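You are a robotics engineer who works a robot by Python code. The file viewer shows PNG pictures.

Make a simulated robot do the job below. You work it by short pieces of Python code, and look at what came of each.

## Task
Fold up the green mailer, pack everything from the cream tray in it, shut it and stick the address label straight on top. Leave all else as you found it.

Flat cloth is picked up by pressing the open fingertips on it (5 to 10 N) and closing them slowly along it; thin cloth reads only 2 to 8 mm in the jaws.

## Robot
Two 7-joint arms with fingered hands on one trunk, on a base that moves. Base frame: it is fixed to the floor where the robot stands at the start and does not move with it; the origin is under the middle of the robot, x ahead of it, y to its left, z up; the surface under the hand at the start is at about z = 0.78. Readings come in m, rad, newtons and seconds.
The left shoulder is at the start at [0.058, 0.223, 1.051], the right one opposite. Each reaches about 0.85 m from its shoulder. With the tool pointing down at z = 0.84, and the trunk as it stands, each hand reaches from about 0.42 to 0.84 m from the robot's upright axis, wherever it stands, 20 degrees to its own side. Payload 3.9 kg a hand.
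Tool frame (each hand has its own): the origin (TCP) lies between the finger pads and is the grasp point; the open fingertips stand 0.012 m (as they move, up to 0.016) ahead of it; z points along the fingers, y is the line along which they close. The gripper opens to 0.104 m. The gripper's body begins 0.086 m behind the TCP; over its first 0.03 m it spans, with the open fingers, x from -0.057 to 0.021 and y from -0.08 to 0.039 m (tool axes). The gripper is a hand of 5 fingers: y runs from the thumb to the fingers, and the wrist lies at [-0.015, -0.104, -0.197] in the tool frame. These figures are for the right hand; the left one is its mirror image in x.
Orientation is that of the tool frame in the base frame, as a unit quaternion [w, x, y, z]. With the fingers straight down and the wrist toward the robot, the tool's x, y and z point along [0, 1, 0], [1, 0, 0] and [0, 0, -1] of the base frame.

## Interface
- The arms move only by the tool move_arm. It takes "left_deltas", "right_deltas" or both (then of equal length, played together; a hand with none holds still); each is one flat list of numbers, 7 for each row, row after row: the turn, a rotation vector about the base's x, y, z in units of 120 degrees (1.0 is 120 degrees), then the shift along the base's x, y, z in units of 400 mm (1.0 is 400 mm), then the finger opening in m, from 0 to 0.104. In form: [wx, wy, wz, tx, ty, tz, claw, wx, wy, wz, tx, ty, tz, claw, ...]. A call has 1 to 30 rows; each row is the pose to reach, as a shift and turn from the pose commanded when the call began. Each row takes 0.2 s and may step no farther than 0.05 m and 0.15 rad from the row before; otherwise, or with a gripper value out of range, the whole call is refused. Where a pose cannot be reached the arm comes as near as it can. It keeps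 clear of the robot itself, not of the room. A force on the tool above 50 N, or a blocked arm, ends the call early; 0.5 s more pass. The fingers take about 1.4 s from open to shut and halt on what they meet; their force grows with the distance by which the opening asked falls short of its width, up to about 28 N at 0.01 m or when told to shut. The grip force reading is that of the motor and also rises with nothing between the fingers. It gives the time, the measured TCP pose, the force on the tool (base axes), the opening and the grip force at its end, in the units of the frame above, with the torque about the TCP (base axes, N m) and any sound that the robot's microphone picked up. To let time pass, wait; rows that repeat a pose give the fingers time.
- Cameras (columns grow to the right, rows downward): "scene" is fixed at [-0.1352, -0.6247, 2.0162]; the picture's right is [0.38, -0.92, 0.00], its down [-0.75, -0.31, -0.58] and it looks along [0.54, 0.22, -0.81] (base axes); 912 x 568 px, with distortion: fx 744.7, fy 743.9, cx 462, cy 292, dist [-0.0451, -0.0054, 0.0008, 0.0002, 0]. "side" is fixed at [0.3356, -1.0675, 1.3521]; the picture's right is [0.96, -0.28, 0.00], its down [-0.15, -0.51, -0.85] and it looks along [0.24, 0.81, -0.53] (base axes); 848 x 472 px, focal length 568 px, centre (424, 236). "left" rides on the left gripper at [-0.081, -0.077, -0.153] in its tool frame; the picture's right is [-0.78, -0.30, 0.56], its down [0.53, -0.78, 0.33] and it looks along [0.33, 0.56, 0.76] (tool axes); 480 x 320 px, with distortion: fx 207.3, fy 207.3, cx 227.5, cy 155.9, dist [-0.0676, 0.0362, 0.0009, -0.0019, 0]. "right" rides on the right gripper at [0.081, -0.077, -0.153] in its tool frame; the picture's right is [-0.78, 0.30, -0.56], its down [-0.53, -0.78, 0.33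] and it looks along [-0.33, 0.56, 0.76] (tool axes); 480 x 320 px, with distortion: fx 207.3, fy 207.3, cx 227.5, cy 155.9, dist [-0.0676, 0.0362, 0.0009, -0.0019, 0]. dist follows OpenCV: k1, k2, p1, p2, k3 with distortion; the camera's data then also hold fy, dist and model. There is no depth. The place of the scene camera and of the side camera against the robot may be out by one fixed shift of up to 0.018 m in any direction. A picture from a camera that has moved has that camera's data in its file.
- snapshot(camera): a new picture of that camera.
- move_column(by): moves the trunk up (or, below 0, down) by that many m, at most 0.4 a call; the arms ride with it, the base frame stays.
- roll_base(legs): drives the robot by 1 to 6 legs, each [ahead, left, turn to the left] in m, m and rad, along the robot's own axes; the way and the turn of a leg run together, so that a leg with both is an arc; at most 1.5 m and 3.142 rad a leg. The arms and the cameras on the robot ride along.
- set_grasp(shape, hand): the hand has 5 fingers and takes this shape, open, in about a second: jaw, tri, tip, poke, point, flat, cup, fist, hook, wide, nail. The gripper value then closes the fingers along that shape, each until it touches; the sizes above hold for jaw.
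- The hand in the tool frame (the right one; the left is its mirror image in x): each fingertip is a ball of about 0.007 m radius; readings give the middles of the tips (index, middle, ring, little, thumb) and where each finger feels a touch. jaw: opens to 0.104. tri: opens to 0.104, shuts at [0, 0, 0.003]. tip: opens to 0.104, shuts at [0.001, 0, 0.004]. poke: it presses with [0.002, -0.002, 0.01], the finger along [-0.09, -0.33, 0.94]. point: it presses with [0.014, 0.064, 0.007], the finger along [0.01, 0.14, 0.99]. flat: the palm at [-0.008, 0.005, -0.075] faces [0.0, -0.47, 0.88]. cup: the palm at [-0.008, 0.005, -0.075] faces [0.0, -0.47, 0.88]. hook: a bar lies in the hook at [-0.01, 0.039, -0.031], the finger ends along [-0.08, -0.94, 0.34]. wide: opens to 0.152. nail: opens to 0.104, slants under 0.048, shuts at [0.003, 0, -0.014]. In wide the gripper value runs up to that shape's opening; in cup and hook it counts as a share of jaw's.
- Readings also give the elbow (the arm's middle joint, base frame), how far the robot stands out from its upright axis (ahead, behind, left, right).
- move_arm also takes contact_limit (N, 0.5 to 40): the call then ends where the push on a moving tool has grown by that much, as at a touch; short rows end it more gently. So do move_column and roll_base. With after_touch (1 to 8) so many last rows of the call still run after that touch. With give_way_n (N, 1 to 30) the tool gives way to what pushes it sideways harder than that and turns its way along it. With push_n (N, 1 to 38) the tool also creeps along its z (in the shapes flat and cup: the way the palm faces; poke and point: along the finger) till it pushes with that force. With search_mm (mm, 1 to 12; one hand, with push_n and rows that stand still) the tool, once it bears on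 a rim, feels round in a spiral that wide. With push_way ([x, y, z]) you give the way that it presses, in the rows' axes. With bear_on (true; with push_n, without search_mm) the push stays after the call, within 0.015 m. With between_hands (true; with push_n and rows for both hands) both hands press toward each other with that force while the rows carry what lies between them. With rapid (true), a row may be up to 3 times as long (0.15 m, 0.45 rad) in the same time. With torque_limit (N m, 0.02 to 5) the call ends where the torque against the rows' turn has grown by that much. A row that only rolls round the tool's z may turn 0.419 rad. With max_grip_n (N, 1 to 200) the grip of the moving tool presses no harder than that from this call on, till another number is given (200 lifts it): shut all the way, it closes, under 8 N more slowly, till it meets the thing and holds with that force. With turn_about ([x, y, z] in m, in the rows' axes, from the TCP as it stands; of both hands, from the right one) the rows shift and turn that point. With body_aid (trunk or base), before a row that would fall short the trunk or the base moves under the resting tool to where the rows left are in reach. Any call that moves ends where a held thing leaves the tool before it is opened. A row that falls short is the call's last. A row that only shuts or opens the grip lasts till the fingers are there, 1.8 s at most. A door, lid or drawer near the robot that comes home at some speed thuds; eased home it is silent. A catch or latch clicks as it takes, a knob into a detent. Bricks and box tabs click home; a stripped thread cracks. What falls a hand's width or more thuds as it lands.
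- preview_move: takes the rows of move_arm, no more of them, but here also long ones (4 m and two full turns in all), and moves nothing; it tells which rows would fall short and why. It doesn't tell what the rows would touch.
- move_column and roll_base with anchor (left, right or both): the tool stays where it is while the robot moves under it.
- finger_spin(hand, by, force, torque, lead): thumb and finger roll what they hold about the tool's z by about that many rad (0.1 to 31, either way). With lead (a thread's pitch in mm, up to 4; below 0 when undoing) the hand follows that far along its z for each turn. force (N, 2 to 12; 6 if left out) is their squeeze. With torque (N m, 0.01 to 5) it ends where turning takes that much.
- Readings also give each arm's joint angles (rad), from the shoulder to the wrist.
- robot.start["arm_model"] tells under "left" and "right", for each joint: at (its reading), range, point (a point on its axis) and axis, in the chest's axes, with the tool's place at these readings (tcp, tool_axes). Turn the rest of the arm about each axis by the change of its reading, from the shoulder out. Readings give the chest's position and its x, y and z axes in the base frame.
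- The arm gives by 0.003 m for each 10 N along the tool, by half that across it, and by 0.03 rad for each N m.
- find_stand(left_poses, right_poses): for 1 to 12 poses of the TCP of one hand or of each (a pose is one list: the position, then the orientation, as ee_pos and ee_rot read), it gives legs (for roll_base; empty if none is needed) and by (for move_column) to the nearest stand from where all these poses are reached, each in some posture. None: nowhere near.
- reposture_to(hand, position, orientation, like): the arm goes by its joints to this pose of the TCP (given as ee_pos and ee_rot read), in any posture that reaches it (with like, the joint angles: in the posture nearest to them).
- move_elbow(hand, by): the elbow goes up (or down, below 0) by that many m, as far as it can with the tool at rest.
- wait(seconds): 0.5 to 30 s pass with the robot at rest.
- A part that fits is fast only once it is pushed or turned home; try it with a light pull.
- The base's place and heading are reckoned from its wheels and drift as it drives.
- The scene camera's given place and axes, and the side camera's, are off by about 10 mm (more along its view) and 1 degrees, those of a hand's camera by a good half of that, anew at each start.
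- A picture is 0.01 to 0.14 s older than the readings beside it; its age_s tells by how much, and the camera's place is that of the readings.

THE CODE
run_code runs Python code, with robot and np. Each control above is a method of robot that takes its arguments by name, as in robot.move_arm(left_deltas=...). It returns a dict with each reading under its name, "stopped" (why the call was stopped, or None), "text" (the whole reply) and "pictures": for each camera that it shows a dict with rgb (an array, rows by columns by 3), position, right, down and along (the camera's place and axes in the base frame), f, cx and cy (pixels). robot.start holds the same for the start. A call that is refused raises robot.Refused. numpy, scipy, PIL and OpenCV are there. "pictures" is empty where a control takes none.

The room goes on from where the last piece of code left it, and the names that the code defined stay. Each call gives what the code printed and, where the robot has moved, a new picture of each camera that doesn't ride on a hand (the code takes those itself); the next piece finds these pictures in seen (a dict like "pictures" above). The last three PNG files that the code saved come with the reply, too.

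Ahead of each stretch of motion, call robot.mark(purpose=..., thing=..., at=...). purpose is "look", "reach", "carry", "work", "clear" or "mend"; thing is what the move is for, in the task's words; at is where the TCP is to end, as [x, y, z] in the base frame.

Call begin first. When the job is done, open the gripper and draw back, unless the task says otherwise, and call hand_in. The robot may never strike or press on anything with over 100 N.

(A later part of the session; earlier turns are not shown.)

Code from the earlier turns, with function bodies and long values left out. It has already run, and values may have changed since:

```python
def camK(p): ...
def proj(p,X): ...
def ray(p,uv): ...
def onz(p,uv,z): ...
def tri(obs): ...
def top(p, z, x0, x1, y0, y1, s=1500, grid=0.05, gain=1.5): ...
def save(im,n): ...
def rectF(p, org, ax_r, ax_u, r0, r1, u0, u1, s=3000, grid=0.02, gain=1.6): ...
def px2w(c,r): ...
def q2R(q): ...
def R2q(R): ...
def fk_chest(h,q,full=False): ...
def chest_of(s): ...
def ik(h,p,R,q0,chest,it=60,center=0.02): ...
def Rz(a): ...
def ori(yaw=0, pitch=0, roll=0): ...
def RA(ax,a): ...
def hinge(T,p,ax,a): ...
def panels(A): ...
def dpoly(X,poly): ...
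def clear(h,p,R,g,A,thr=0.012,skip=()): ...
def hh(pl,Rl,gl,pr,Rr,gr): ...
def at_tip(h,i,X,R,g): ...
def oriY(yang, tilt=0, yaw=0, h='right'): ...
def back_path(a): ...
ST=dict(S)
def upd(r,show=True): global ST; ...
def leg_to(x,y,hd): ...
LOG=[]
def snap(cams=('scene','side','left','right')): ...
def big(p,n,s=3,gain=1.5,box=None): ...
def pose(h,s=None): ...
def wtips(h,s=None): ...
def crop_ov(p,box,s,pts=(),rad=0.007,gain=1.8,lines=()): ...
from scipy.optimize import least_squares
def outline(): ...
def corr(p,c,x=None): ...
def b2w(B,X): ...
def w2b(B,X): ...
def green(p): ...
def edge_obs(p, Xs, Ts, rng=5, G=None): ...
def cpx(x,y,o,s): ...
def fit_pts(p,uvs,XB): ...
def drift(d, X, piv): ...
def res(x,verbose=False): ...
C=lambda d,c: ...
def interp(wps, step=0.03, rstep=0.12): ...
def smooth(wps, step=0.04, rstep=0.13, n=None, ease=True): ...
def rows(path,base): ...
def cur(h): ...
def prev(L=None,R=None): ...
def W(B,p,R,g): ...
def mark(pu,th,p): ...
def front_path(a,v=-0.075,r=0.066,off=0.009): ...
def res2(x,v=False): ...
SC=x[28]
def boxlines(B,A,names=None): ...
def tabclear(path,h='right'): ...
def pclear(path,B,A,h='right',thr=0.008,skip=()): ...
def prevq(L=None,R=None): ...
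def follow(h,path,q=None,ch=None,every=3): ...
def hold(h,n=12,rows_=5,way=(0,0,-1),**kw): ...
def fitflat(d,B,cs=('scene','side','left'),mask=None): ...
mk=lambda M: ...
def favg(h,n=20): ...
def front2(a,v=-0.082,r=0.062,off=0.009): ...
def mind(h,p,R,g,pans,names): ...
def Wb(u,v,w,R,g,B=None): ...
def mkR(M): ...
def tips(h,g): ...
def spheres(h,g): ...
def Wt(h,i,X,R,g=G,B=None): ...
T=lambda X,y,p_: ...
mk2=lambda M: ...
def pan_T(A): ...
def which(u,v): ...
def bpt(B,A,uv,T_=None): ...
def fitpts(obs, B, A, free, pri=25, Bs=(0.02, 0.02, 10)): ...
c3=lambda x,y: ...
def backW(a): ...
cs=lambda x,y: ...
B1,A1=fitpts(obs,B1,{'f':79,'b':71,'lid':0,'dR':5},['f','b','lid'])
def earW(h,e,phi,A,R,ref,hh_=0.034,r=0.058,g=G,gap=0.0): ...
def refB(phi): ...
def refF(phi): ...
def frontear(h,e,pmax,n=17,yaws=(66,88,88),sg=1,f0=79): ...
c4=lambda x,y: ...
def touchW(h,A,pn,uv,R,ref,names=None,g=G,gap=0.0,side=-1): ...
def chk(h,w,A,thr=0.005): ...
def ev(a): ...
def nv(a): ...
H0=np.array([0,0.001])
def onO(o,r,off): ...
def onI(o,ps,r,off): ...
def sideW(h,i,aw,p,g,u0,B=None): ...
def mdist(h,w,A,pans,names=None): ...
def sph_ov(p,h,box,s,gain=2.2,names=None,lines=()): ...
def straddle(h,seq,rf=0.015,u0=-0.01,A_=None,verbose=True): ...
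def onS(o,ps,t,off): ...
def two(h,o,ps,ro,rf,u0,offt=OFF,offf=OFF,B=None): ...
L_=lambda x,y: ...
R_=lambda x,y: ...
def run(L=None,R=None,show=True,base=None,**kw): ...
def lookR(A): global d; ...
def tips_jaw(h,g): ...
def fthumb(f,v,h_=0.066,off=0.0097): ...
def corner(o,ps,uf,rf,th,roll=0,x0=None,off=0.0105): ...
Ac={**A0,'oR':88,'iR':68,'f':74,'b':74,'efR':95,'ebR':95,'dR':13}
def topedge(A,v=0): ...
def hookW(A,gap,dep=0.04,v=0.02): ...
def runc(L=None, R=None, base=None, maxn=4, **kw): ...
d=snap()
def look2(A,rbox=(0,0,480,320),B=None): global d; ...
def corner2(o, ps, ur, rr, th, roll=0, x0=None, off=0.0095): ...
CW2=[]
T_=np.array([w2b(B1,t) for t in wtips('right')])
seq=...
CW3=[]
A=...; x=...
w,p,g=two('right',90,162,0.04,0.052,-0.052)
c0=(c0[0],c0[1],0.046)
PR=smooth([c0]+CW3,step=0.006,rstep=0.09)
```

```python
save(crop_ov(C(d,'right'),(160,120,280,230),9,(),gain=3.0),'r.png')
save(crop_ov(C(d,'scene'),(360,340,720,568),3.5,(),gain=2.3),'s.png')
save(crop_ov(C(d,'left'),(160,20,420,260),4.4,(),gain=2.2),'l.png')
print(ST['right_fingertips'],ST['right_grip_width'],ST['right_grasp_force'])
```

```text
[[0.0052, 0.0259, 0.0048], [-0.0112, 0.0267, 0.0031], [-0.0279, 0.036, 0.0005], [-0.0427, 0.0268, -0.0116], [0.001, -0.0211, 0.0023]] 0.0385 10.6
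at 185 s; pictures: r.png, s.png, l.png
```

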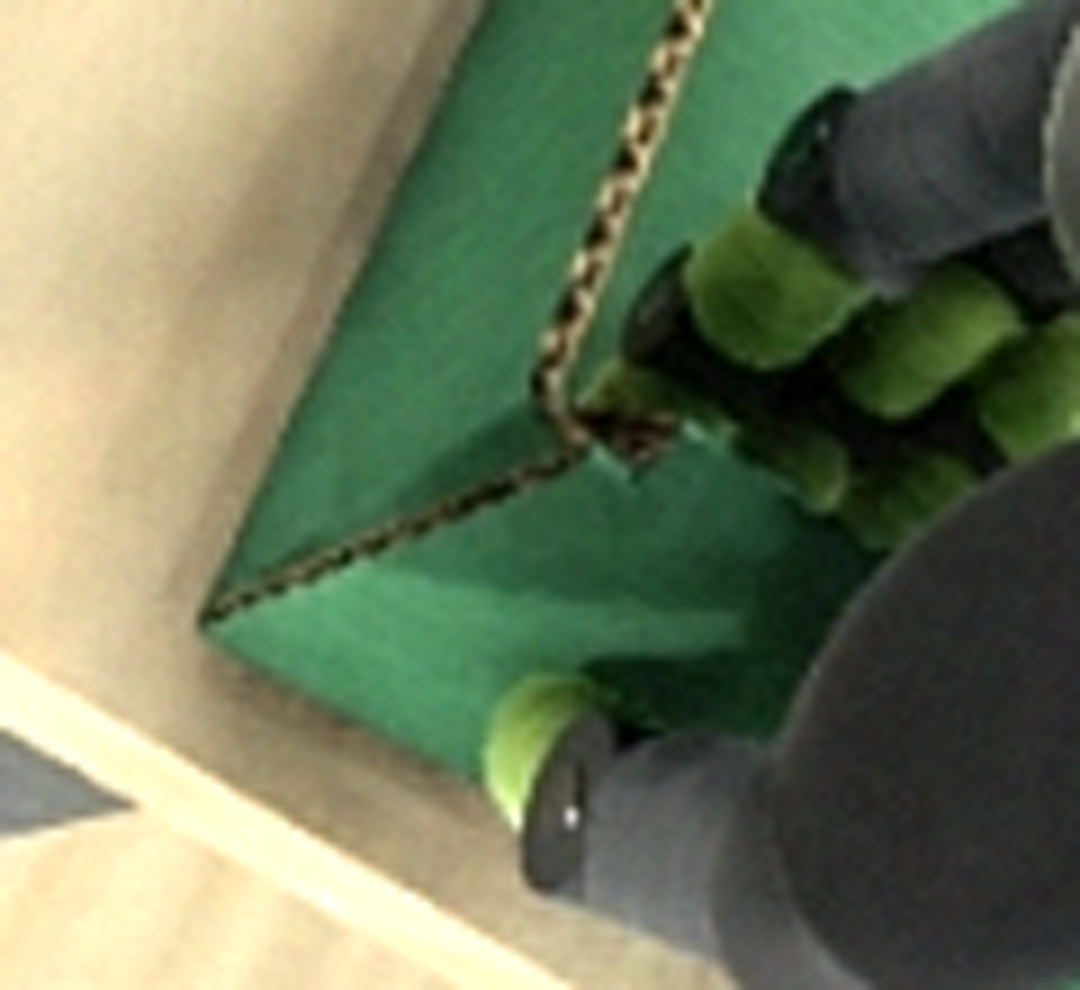

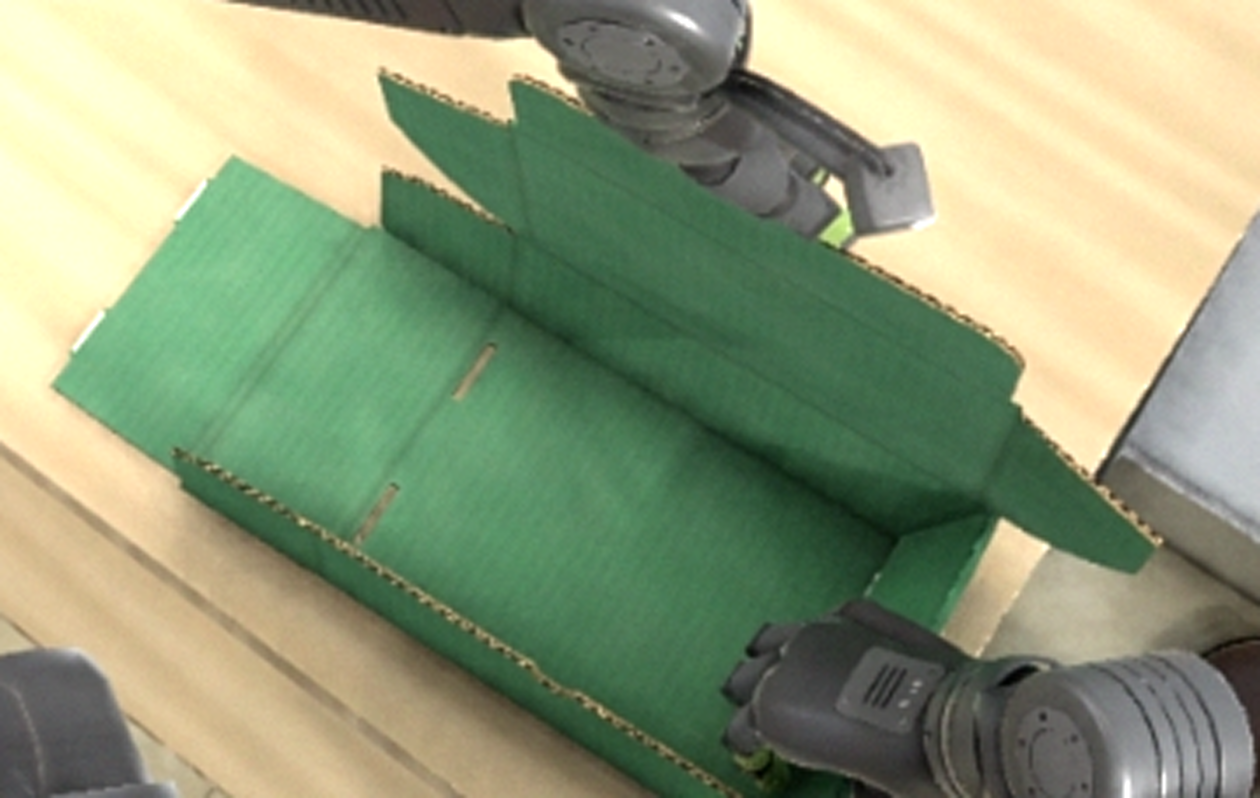

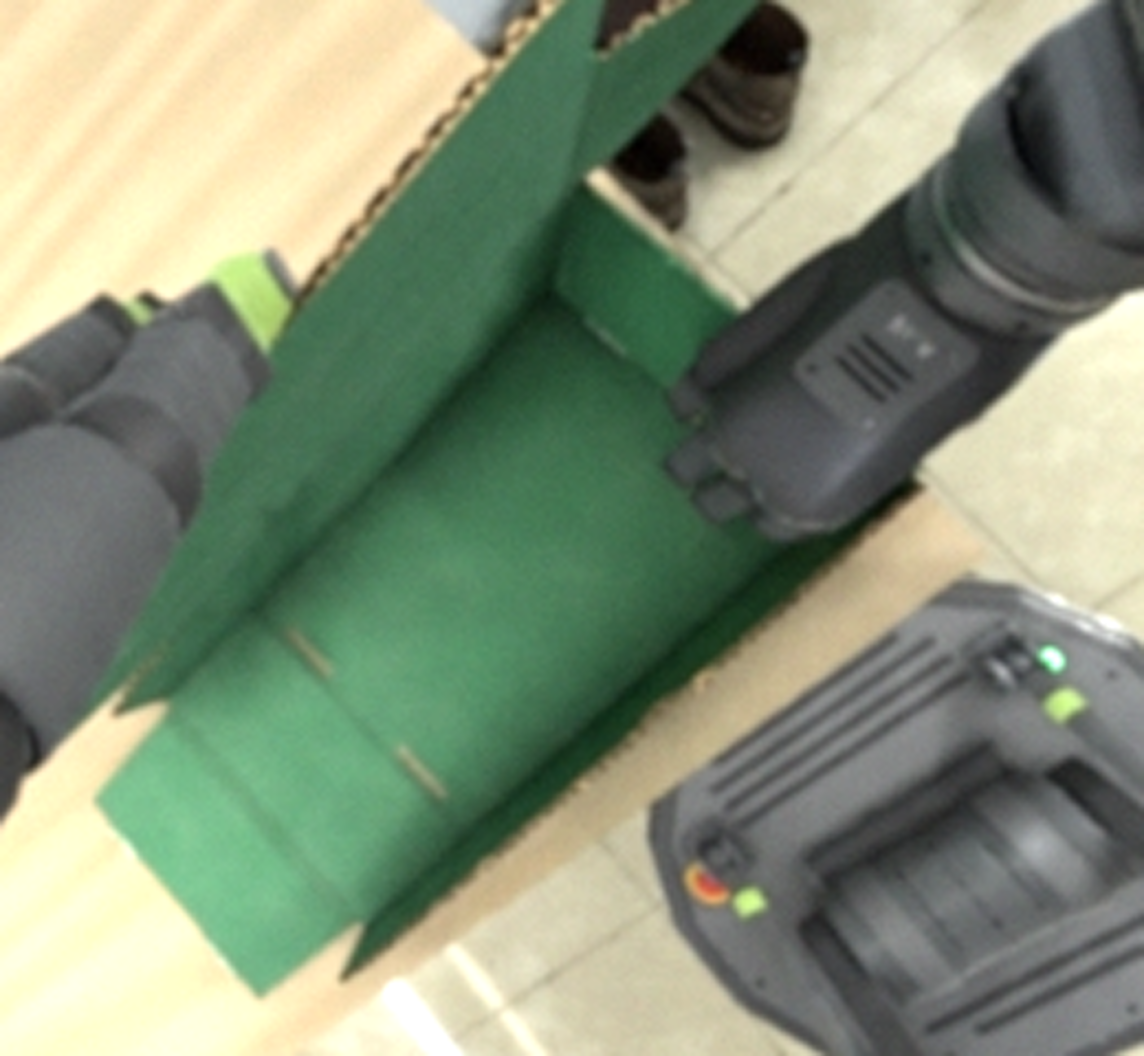

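```python
pl=C(d,'left'); pr=C(d,'right'); ps_=C(d,'scene')
S_=lambda x,y:cpx(x,y,(360,340),3.5); R_=lambda x,y:cpx(x,y,(160,120),9); L_=lambda x,y:cpx(x,y,(160,20),4.4)
obs=[(ps_,(.081,.305),S_(234,156)),(ps_,(-.081,.305),S_(53,386)),(ps_,(.152,.2135),S_(385,173)),(ps_,(-.152,.2135),S_(176,451)),(ps_,(.046,.127),S_(474,372)),(ps_,(-.046,.127),S_(377,514)),(ps_,(.081,-.305),S_(900,536)),(ps_,(.308,-.198),S_(1157,545)),(ps_,(.308,.198),S_(381,72)),
 (pr,(-.0875,-.133),R_(215,612)),(pr,(-.170,-.1305),R_(568,400)),(pr,(-.0875,-.217),R_(600,438)),(pl,(.081,-.305),L_(555,287)),(pl,(.046,-.308),L_(606,340)),(pl,(.046,.127),L_(311,653)),(pl,(-.046,.127),L_(421,772))]
Bf,Af=fitpts(obs,B1,{**Ac,'oR':90,'iR':155,'f':86,'b':89,'efR':90,'ebR':90},['f','b','oR','iR','lid','dR'])
T_=np.array([w2b(Bf,t) for t in wtips('right')]); print(np.round(T_,4))
for o,ps in [(Af['oR'],Af['iR']),(90,160),(88,160),(86,160)]:
    aw=np.c_[T_[:,1]+0.133*SC,T_[:,2]]-onI(o,ps,0,0); print(round(o,1),round(ps,1),np.round(aw[:4]@ev(o+ps)*1000),np.round(aw[:4]@nv(o+ps)*1000,1),np.round((np.array([T_[4,1]+0.133*SC,T_[4,2]])-H0)@nv(o)*1000,1))
save(crop_ov(pr,(160,120,280,230),9,(),gain=3.0,lines=boxlines(Bf,Af,['f','oR','sR','efR'])),'r.png')
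```

```text
B [  0.3165  -0.5574 -11.2281   0.7819] {'f': 87.5, 'b': 88.7, 'lid': 12.9, 'ebR': 90.0, 'efR': 90.0, 'dR': 8.7, 'oR': 90.9, 'iR': 161.0} res [0.5 0.6 1.9 2.6 0.2 0.4 2.5 0.2 2.5 0.9 1.3 0.1 1.  0.5 1.2 1.2]
[[-0.0624 -0.1002  0.0356]
 [-0.046  -0.0999  0.0372]
 [-0.0289 -0.0911  0.0393]
 [-0.0145 -0.1001  0.0519]
 [-0.0599 -0.1471  0.0408]]
90.9 161.0 [55. 53. 54. 39.] [ 7.4  8.2 17.2 12.6] 15.8
90 160 [56. 54. 55. 40.] [ 6.8  7.6 16.6 12.4] 15.2
88 160 [57. 56. 57. 42.] [ 7.5  8.4 17.3 13.7] 13.8
86 160 [58. 57. 59. 44.] [ 8.2  9.1 18.  14.9] 12.4
at 185 s; pictures: r.png
```

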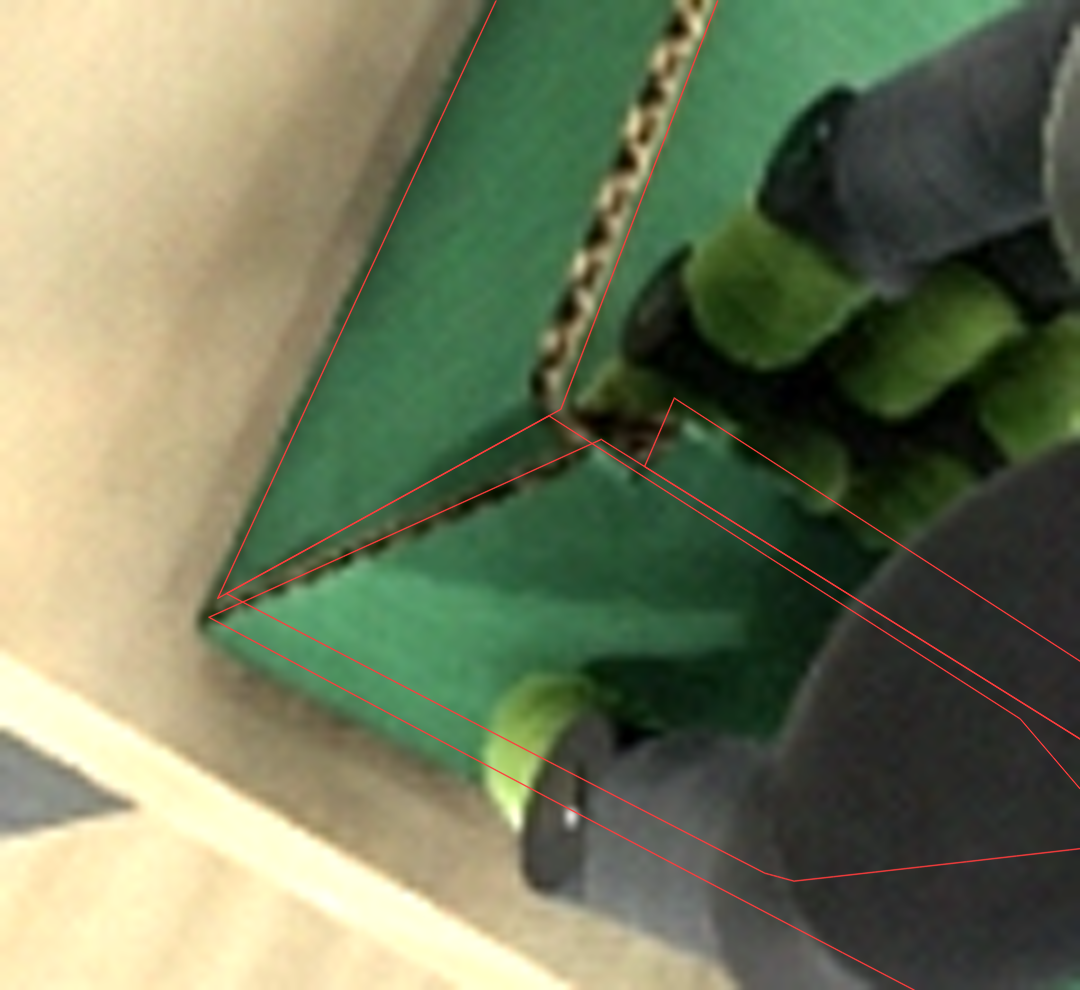

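```python
B1=Bf.copy(); Ac=dict(Af)
p0,Ra,_=cur('right'); x0=w2b(B1,p0); print(x0)
wf=Wb(x0[0]+0.002,x0[1]-0.0085,x0[2]-0.002,ori(90,0),0.0)
PR=smooth([(p0,Ra,0.03),wf],n=5); PR=[(w[0],w[1],max(0,0.03-0.008*(i+1))) for i,w in enumerate(PR)]
mark('work','right inner wall of the mailer: press it out against the ears till the tabs click',wf[0])
r=runc(R=PR+[wf]*3,contact_limit=15)
print(r['text'])
look2({**Ac,'oR':90,'iR':180})
save(crop_ov(C(d,'left'),(240,20,420,160),6,(),gain=2.4),'l.png')
```

```text
[-0.05812563 -0.12596224  0.04186029]
t 186.8 stopped: None
  left [0.3017, -0.5336, 1.0999] F [-0.3, -0.4, 1.2] M [-0.09, -0.03, -0.03] g 0.0 0.1 el [0.2784, -0.2292, 1.2373]
  right [0.2345, -0.6765, 0.8218] F [0.9, 0.6, -0.2] M [-0.04, 0.02, 0.04] g 0.0187 28.5 el [-0.0358, -0.9315, 1.0144]
  | left_touch: [-, -, -, -, [-0.0442, 0.0598, -0.0397]]
  | right_touch: [[0.0082, 0.0106, 0.0048], [-0.0104, 0.0128, 0.0039], [-0.0276, 0.0113, 0.0002], -, [0.0015, -0.0049, -0.0002]]
  | right joints allow a turn about the tool's z of: [2.618, -2.618]
time: 186.8
left_ee_pos: [0.3017, -0.5336, 1.0999]
left_ee_rot: [-0.202, 0.809, 0.535, -0.134]
left_contact_force: [-0.3, -0.4, 1.2]
left_mean force: [-0.09, -0.25, 0.56]
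left_moment: [-0.09, -0.03, -0.03]
left_grip_width: 0.0
left_grasp_force: 0.1
left_shape: flat
left_fingertips: [[-0.0121, 0.0966, -0.023], [0.0113, 0.1033, -0.0149], [0.0319, 0.0985, -0.0246], [0.0544, 0.0786, -0.0393], [-0.0394, 0.0573, -0.0472]]
left_touch: [-, -, -, -, [-0.0442, 0.0598, -0.0397]]
left_joint angles: [1.669, 0.469, -1.316, 1.705, 1.539, -1.78, 1.103]
left_elbow: [0.2784, -0.2292, 1.2373]
right_ee_pos: [0.2345, -0.6765, 0.8218]
right_ee_rot: [-0.002, 0.095, 0.995, -0.001]
right_contact_force: [0.9, 0.6, -0.2]
right_mean force: [0.31, 0.46, -0.03]
right_moment: [-0.04, 0.02, 0.04]
right_grip_width: 0.0187
right_grasp_force: 28.5
right_shape: jaw
right_fingertips: [[0.0076, 0.0158, 0.0028], [-0.01, 0.0166, 0.0028], [-0.0279, 0.0174, -0.0005], [-0.0424, 0.0152, -0.0115], [0.0014, -0.0087, 0.0001]]
right_touch: [[0.0082, 0.0106, 0.0048], [-0.0104, 0.0128, 0.0039], [-0.0276, 0.0113, 0.0002], -, [0.0015, -0.0049, -0.0002]]
right_joint angles: [0.752, 0.641, -1.002, 1.696, 1.424, -1.203, -0.894]
right_elbow: [-0.0358, -0.9315, 1.0144]
right joints allow a turn about the tool's z of: [2.618, -2.618]
trunk travel left (down, up): [-0.324, 0.067]
robot x, y, heading: [-0.1251, -0.4846, -0.272]
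stands out: [0.531, 0.352, 0.423, 0.485]
chest position: [-0.1436, -0.4771, 1.2092]
chest axes: [[0.9612, -0.2752, -0.0194], [0.2753, 0.9614, 0.0004], [0.0185, -0.0057, 0.9998]]
[-0.0573 -0.1328  0.0399] [[-0.065  -0.1171  0.0371]
 [-0.0474 -0.1162  0.037 ]
 [-0.0295 -0.1153  0.0402]
 [-0.0149 -0.1174  0.0512]
 [-0.0586 -0.1415  0.0398]]
at 187 s; pictures: scene, side, d.png, r.png, l.png
```

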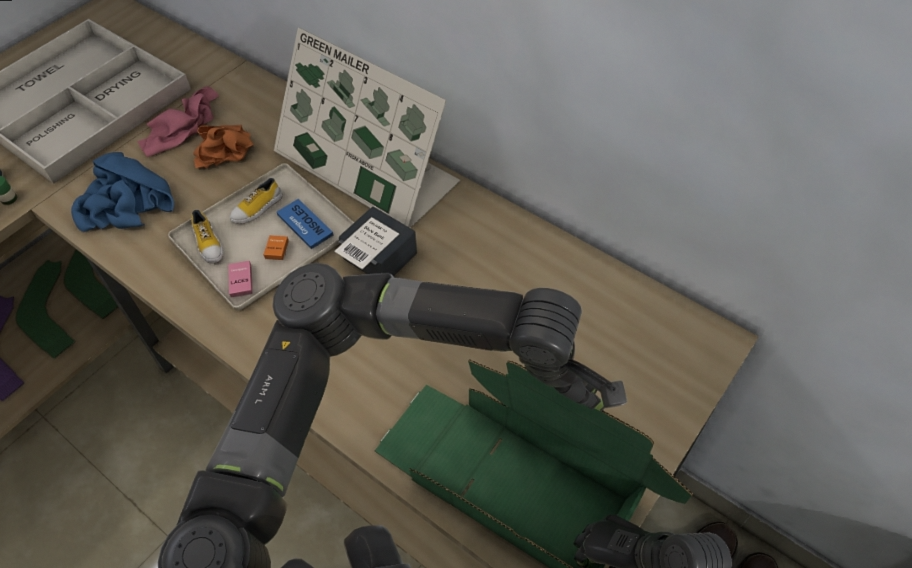

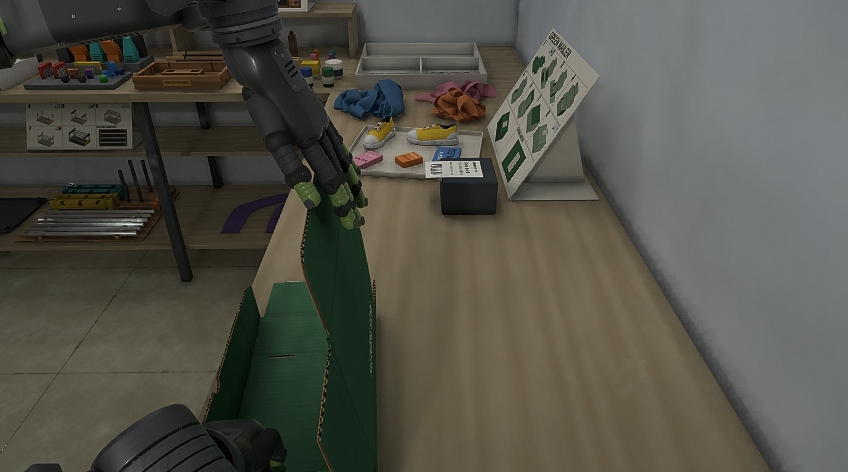

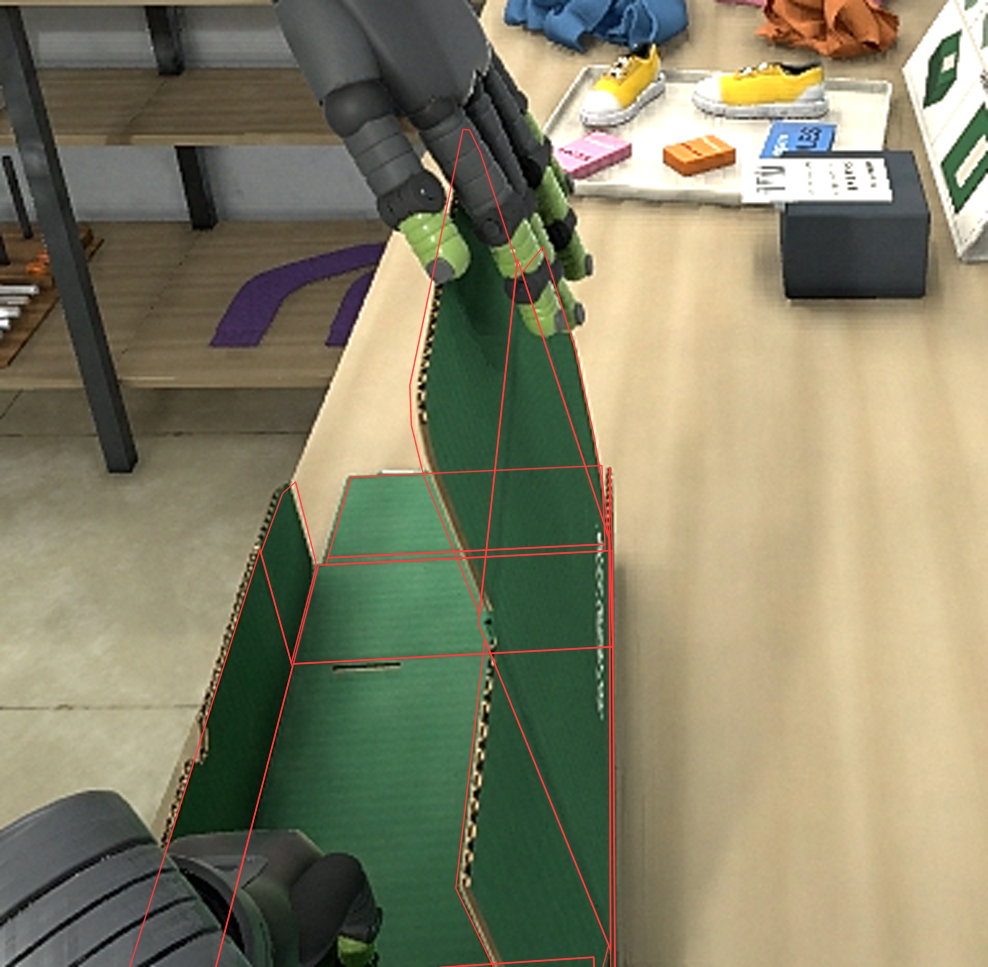

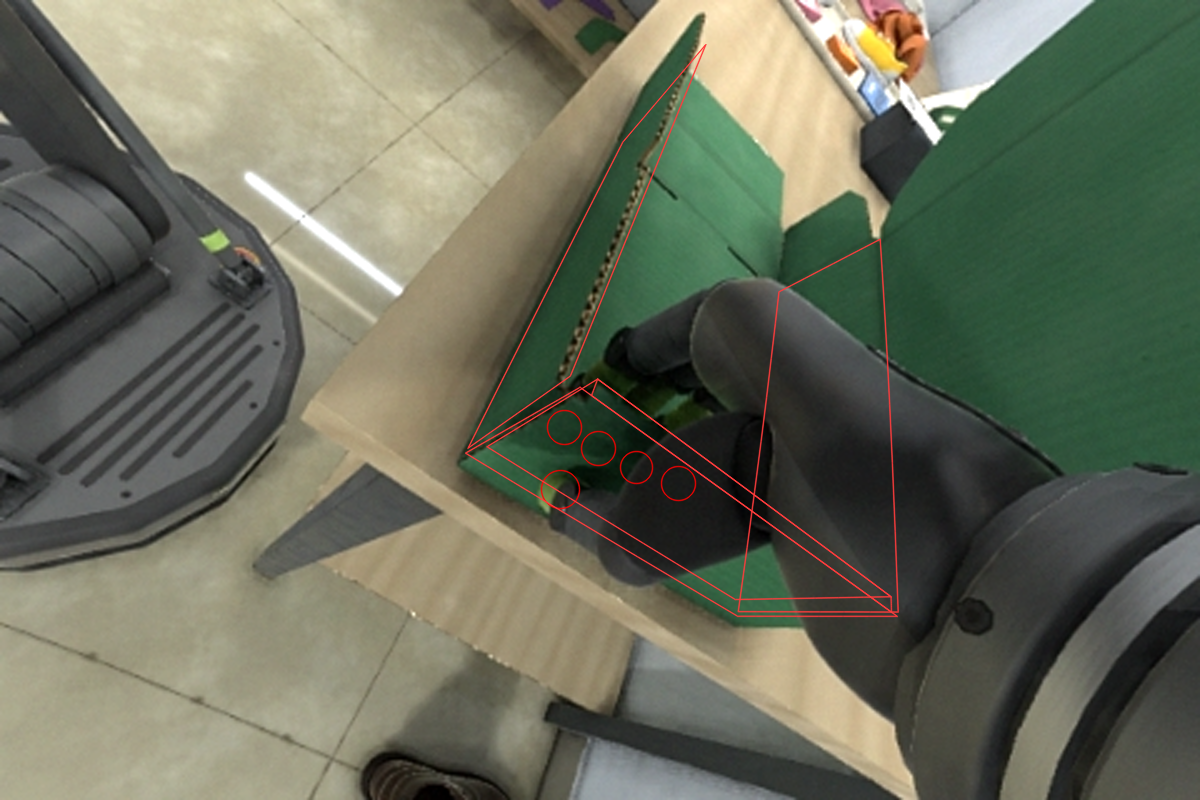

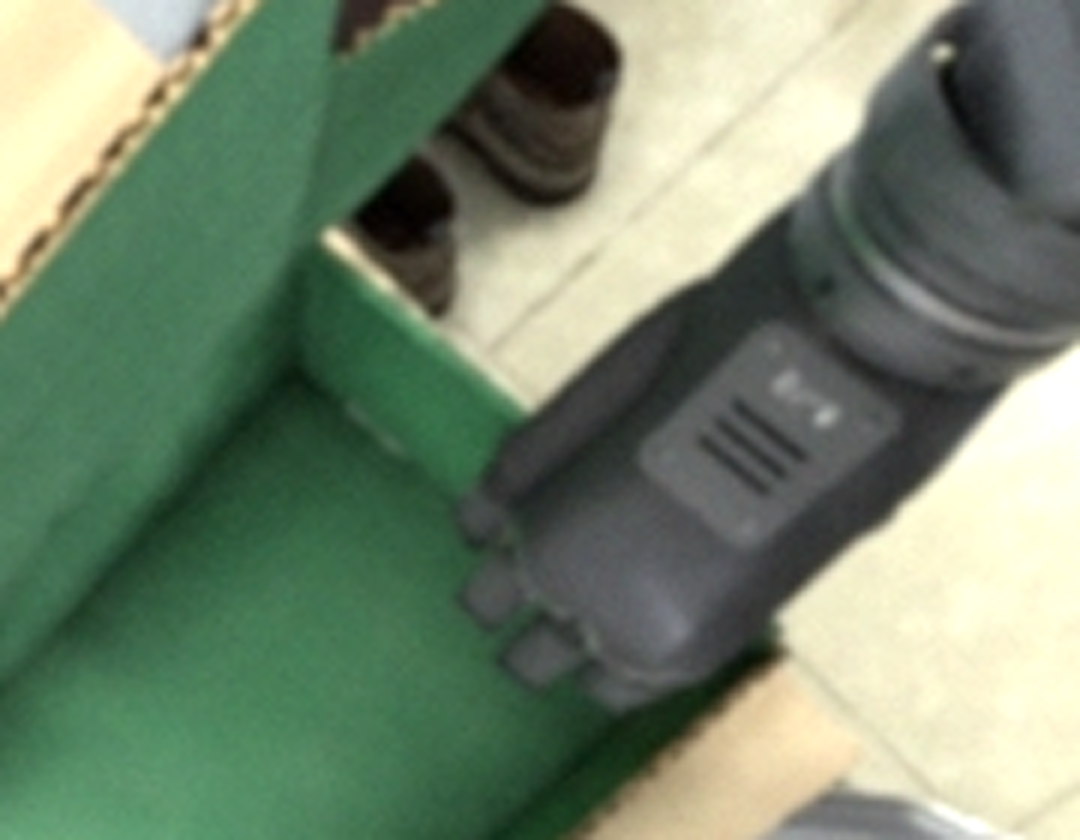

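```python
def avgsnap(cam,n=6):
    ps=[robot.snapshot(camera=cam)['pictures'][cam] for _ in range(n)]
    p=dict(ps[0]); p['rgb']=np.mean([q['rgb'].astype(float) for q in ps],0); return corr(p,cam)
pl=avgsnap('left'); ps_=avgsnap('scene'); pr=avgsnap('right')
save(crop_ov(pl,(275,50,335,110),16,(),gain=3.2),'l.png')
save(crop_ov(ps_,(360,340,720,568),3.5,(),gain=2.3),'s.png')
save(crop_ov(pr,(160,120,280,230),9,(),gain=3.0),'r.png')
```

```text
at 187 s; pictures: l.png, s.png, r.png
```

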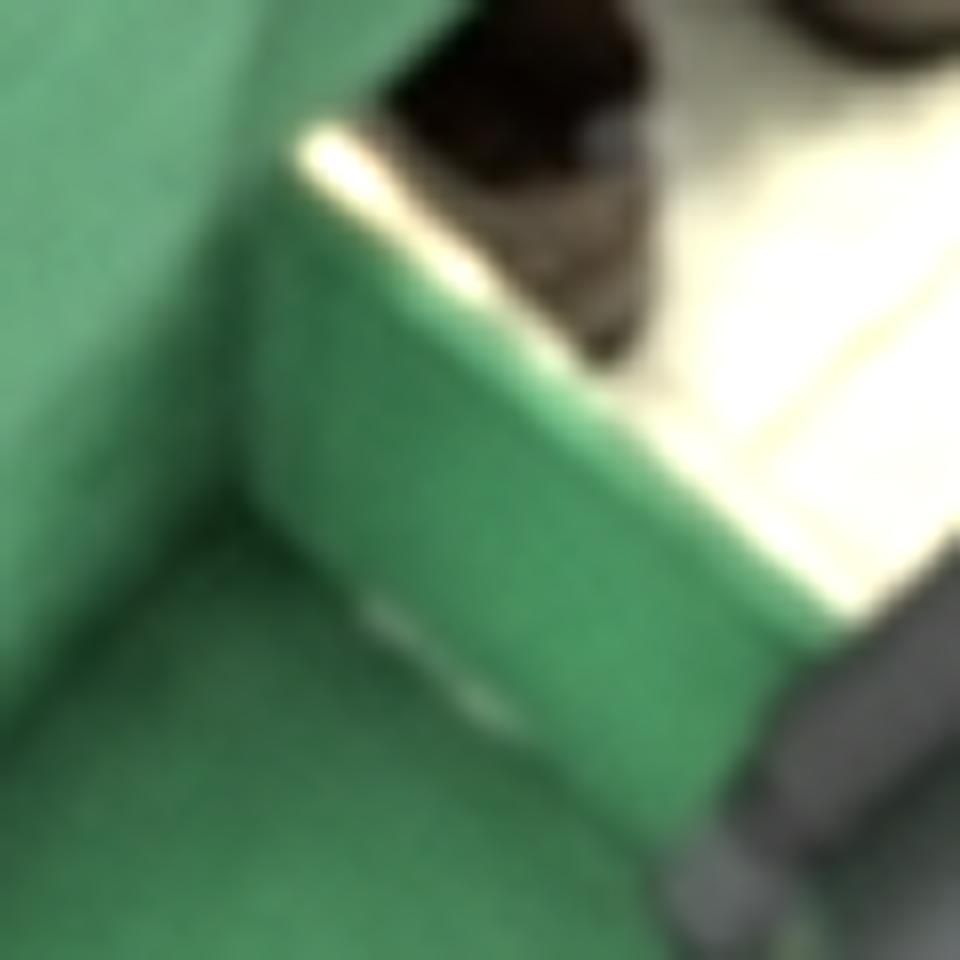

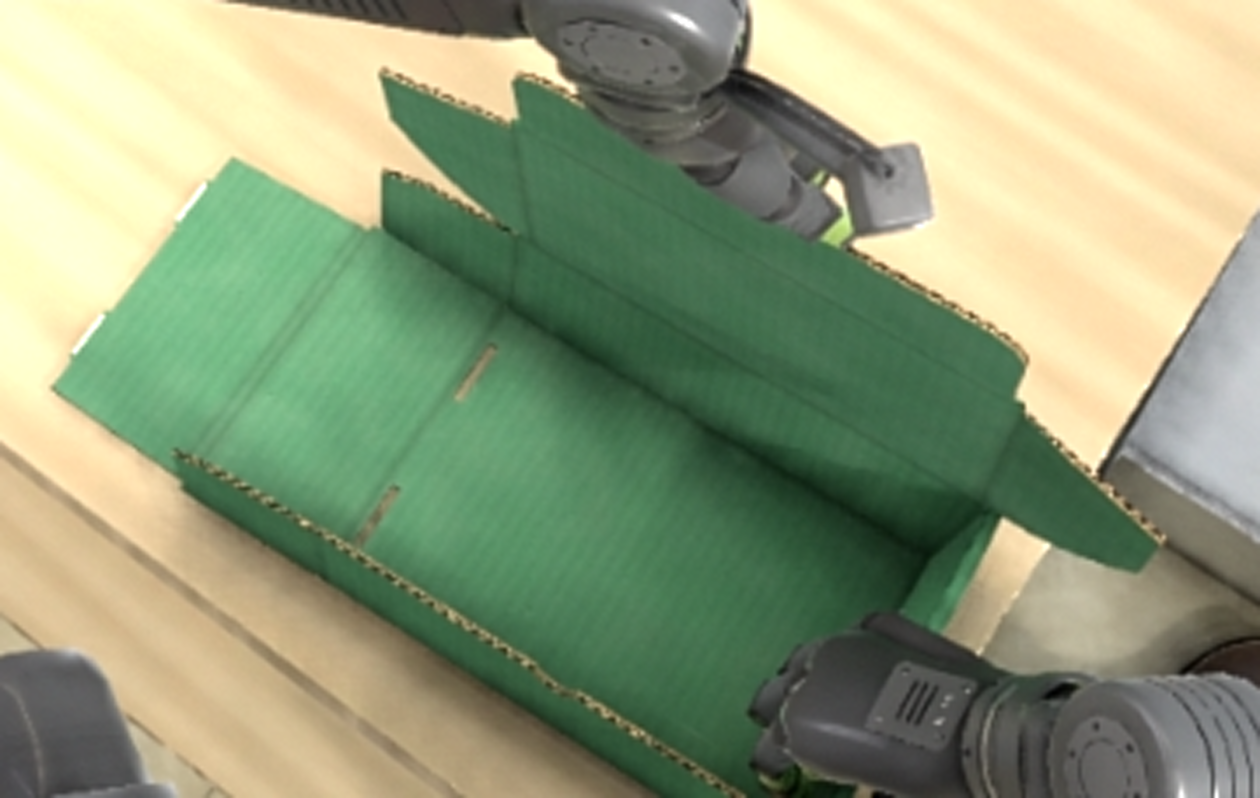

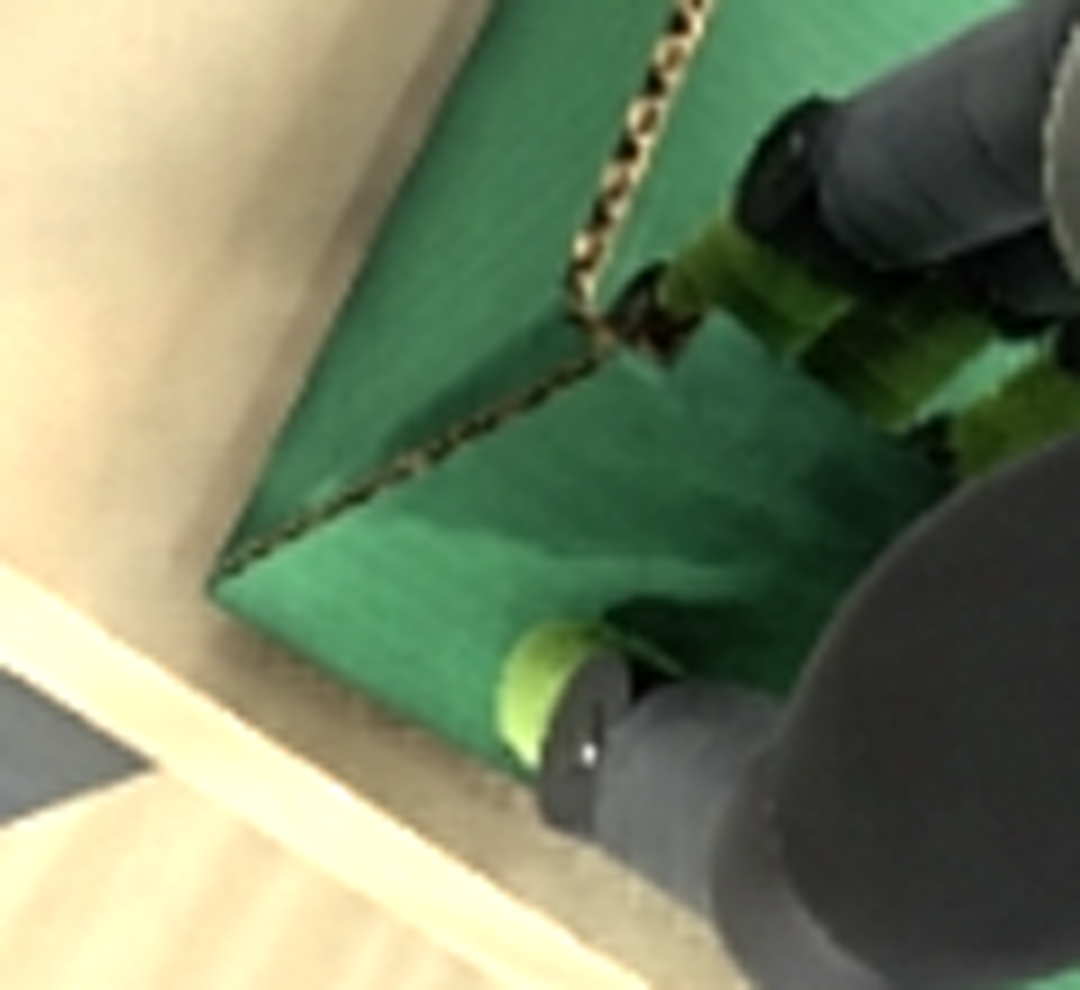

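```python
L_=lambda x,y:cpx(x,y,(275,50),16)
obs=[(ps_,(.081,.305),S_(234,158)),(ps_,(-.081,.305),S_(54,388)),(ps_,(.152,.2135),S_(386,175)),(ps_,(-.152,.2135),S_(176,454)),(ps_,(.046,.127),S_(475,373)),(ps_,(-.046,.127),S_(378,515)),(ps_,(.081,-.305),S_(927,553)),(ps_,(.308,.198),S_(383,72)),
 (pr,(-.0875,-.133),R_(222,572)),(pr,(-.170,-.1305),R_(598,318)),(pr,(-.0875,-.217),R_(625,338)),(pl,(.081,-.305),L_(240,485)),(pl,(.046,-.307),L_(440,665))]
Bf,Af=fitpts(obs,B1,{**Ac,'oR':90,'iR':174},['f','b','oR','iR','lid'])
T_=np.array([w2b(Bf,t) for t in wtips('right')]); print(np.round(T_,4))
P_,R_t=pose('right')
for t in ST['right_touch']:
    if t: X=w2b(Bf,P_+R_t@np.array(t)); print(np.round([X[0],X[1]+0.133*SC,X[2]],4))
slot=[b2w(Bf,np.array([[u-0.015,v,0.002],[u+0.015,v,0.002]])*[SC,SC,1]) for u in(0.046,-0.046) for v in (-0.129,-0.124)]
save(crop_ov(pl,(275,50,335,110),16,(),gain=3.2,lines=boxlines(Bf,Af,['iR'])+slot),'l.png')
# look at an unfolded tab in the earliest close pictures
for i,dd in enumerate(LOG): print(i,dd['st']['time'],end='; ')
```

```text
B [  0.3154  -0.5603 -11.0028   0.7819] {'f': 87.5, 'b': 88.3, 'lid': 12.7, 'ebR': 90.0, 'efR': 90.0, 'dR': 8.7, 'oR': 90.4, 'iR': 169.8} res [0.6 0.8 1.  1.9 1.2 1.2 2.9 1.2 0.5 1.4 1.4 1.5 0.7]
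[[-0.0649 -0.1137  0.0371]
 [-0.0473 -0.1129  0.037 ]
 [-0.0294 -0.112   0.0402]
 [-0.0148 -0.1142  0.0512]
 [-0.0587 -0.1382  0.0398]]
[-0.0655  0.013   0.0351]
[-0.0469  0.0152  0.0359]
[-0.0297  0.0138  0.0395]
[-0.0588 -0.0025  0.0401]
0 0.0; 1 5.2; 2 10.1; 3 12.0; 4 16.1; 5 18.6; 6 23.9; 7 25.7; 8 34.1; 9 38.2; 10 40.0; 11 42.2; 12 45.9; 13 53.1; 14 59.0; 15 62.1; 16 65.3; 17 67.7; 18 71.2; 19 75.7; 20 82.5; 21 86.6; 22 91.2; 23 94.6; 24 98.6; 25 116.7; 26 130.4; 27 133.3; 28 139.4; 29 139.4; 30 142.8; 31 146.0; 32 148.4; 33 151.3; 34 156.6; 35 159.4; 36 161.4; 37 164.2; 38 169.3; 39 170.1; 40 174.4; 41 177.2; 42 179.4; 43 180.7; 44 183.5; 45 186.8;
at 187 s; pictures: l.png
```

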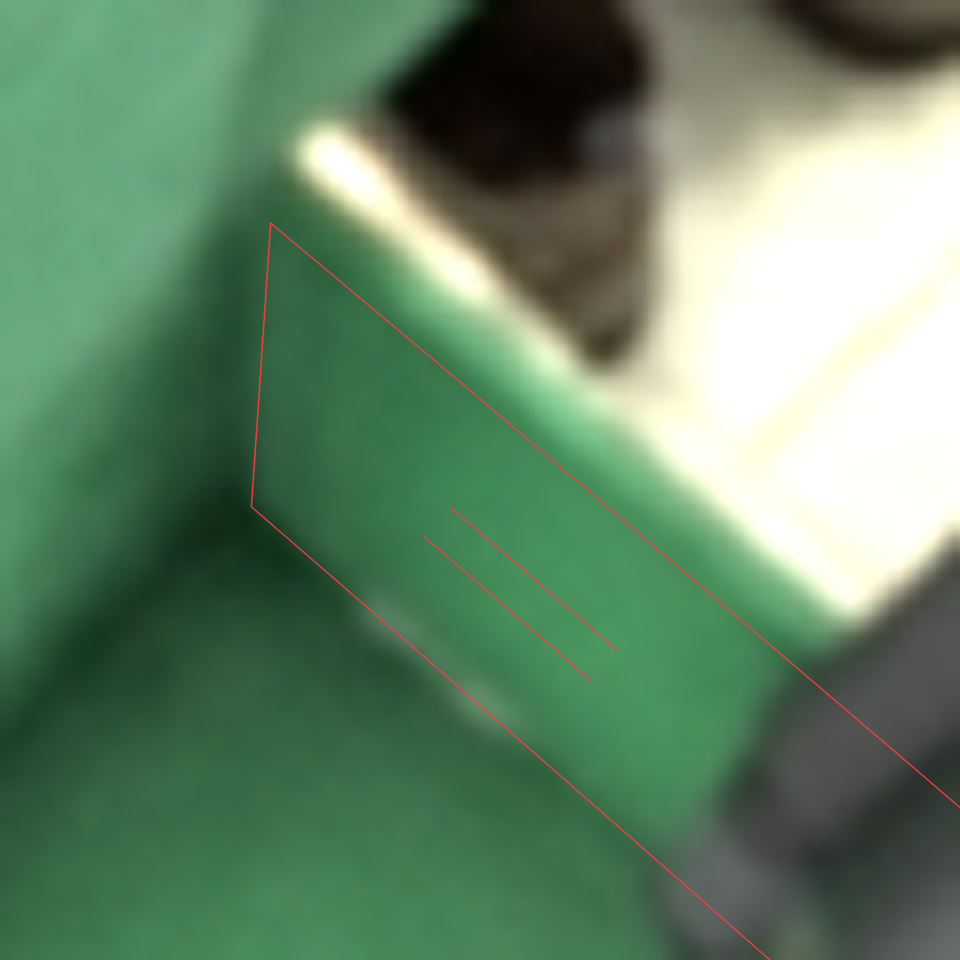

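```python
B1=Bf.copy(); Ac=dict(Af)
p0,Ra,_=cur('right'); x0=w2b(B1,p0); print(x0)
wl=Wb(x0[0]+0.003,x0[1]+0.003,0.018,ori(90,0),0.026)
wf=Wb(x0[0]+0.003,x0[1]+0.001,0.017,ori(90,0),0.0)
print(chk('right',wl,Ac,0.012))
PR=[(p0,Ra,0.022),(p0+[0,0,-0.002],Ra,0.024)]+smooth([(p0+[0,0,-0.002],Ra,0.024),wl],n=4)
mark('work','right inner wall of the mailer: press it out near its tabs',wf[0])
r=runc(R=PR,contact_limit=10)
if not r['stopped']:
    r=runc(R=[(wf[0],wf[1],0.012),wf,wf,wf,wf],contact_limit=15)
print([l for l in r['text'].split('\n') if 'right' in l or 'sound' in l or 'click' in l])
pl=avgsnap('left',3); save(crop_ov(pl,(275,50,335,110),16,(),gain=3.2,lines=slot),'l.png')
```

```text
[-0.05726686 -0.12946364  0.03986029]
[(-2, 'iR', 'ixT'), (-2, 'iR', 'miT'), (0, 'iR', 'riT'), (2, 'iR', 'ix'), (2, 'iR', 'liT')]
t 189.4 stopped: None
  left [0.3017, -0.5336, 1.0998] F [-0.8, 0.6, 0.6] M [-0.06, 0.0, -0.02] g 0.0 0.0 el [0.2784, -0.2292, 1.2373]
  right [0.237, -0.6765, 0.8001] F [0.7, 0.9, 0.6] M [0.03, -0.05, 0.02] g 0.0264 0.0 el [-0.0345, -0.923, 1.0055]
  | left_touch: [-, -, -, -, [-0.0409, 0.0613, -0.0421]]
  | right_touch: [[0.0065, 0.014, 0.0065], [-0.0109, 0.0139, 0.0055], -, -, [0.0001, -0.0134, 0.003]]
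  | right joints allow a turn about the tool's z of: [2.618, -2.618]
t 191.0 stopped: None
  left [0.3017, -0.5335, 1.0998] F [-0.4, -0.6, 0.3] M [-0.04, 0.01, -0.05] g 0.0 0.1 el [0.2784, -0.2292, 1.2373]
  right [0.2369, -0.675, 0.7985] F [-0.6, 0.5, 0.7] M [0.0, 0.08, 0.16] g 0.013 28.3 el [-0.0347, -0.9243, 1.0027]
  | left_touch: [-, -, -, -, [-0.0371, 0.0653, -0.0464]]
  | right_touch: [[0.0016, 0.0076, 0.0036], [-0.011, 0.0073, 0.0025], [-0.0289, 0.0059, -0.0008], [-0.0432, 0.0057, -0.0119], [-0.0003, -0.001, 0.0006]]
  | right joints allow a turn about the tool's z of: [2.793, -2.618]
['right_ee_pos: [0.2369, -0.675, 0.7985]', 'right_ee_rot: [0.001, 0.093, 0.996, 0.002]', 'right_contact_force: [-0.6, 0.5, 0.7]', 'right_mean force: [0.11, 0.53, 0.07]', 'right_moment: [0.0, 0.08, 0.16]', 'right_grip_width: 0.013', 'right_grasp_force: 28.3', 'right_shape: jaw', 'right_fingertips: [[0.0025, 0.0113, 0.003], [-0.0111, 0.0109, 0.0031], [-0.028, 0.0107, -0.0009], [-0.0433, 0.0112, -0.0128], [0.0004, -0.0071, 0.0002]]', 'right_touch: [[0.0016, 0.0076, 0.0036], [-0.011, 0.0073, 0.0025], [-0.0289, 0.0059, -0.0008], [-0.0432, 0.0057, -0.0119], [-0.0003, -0.001, 0.0006]]', 'right_joint angles: [0.724, 0.616, -1.014, 1.639, 1.412, -1.168, -0.949]', 'right_elbow: [-0.0347, -0.9243, 1.0027]', "right joints allow a turn about the tool's z of: [2.793, -2.618]"]
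at 191 s; pictures: scene, side, l.png
```

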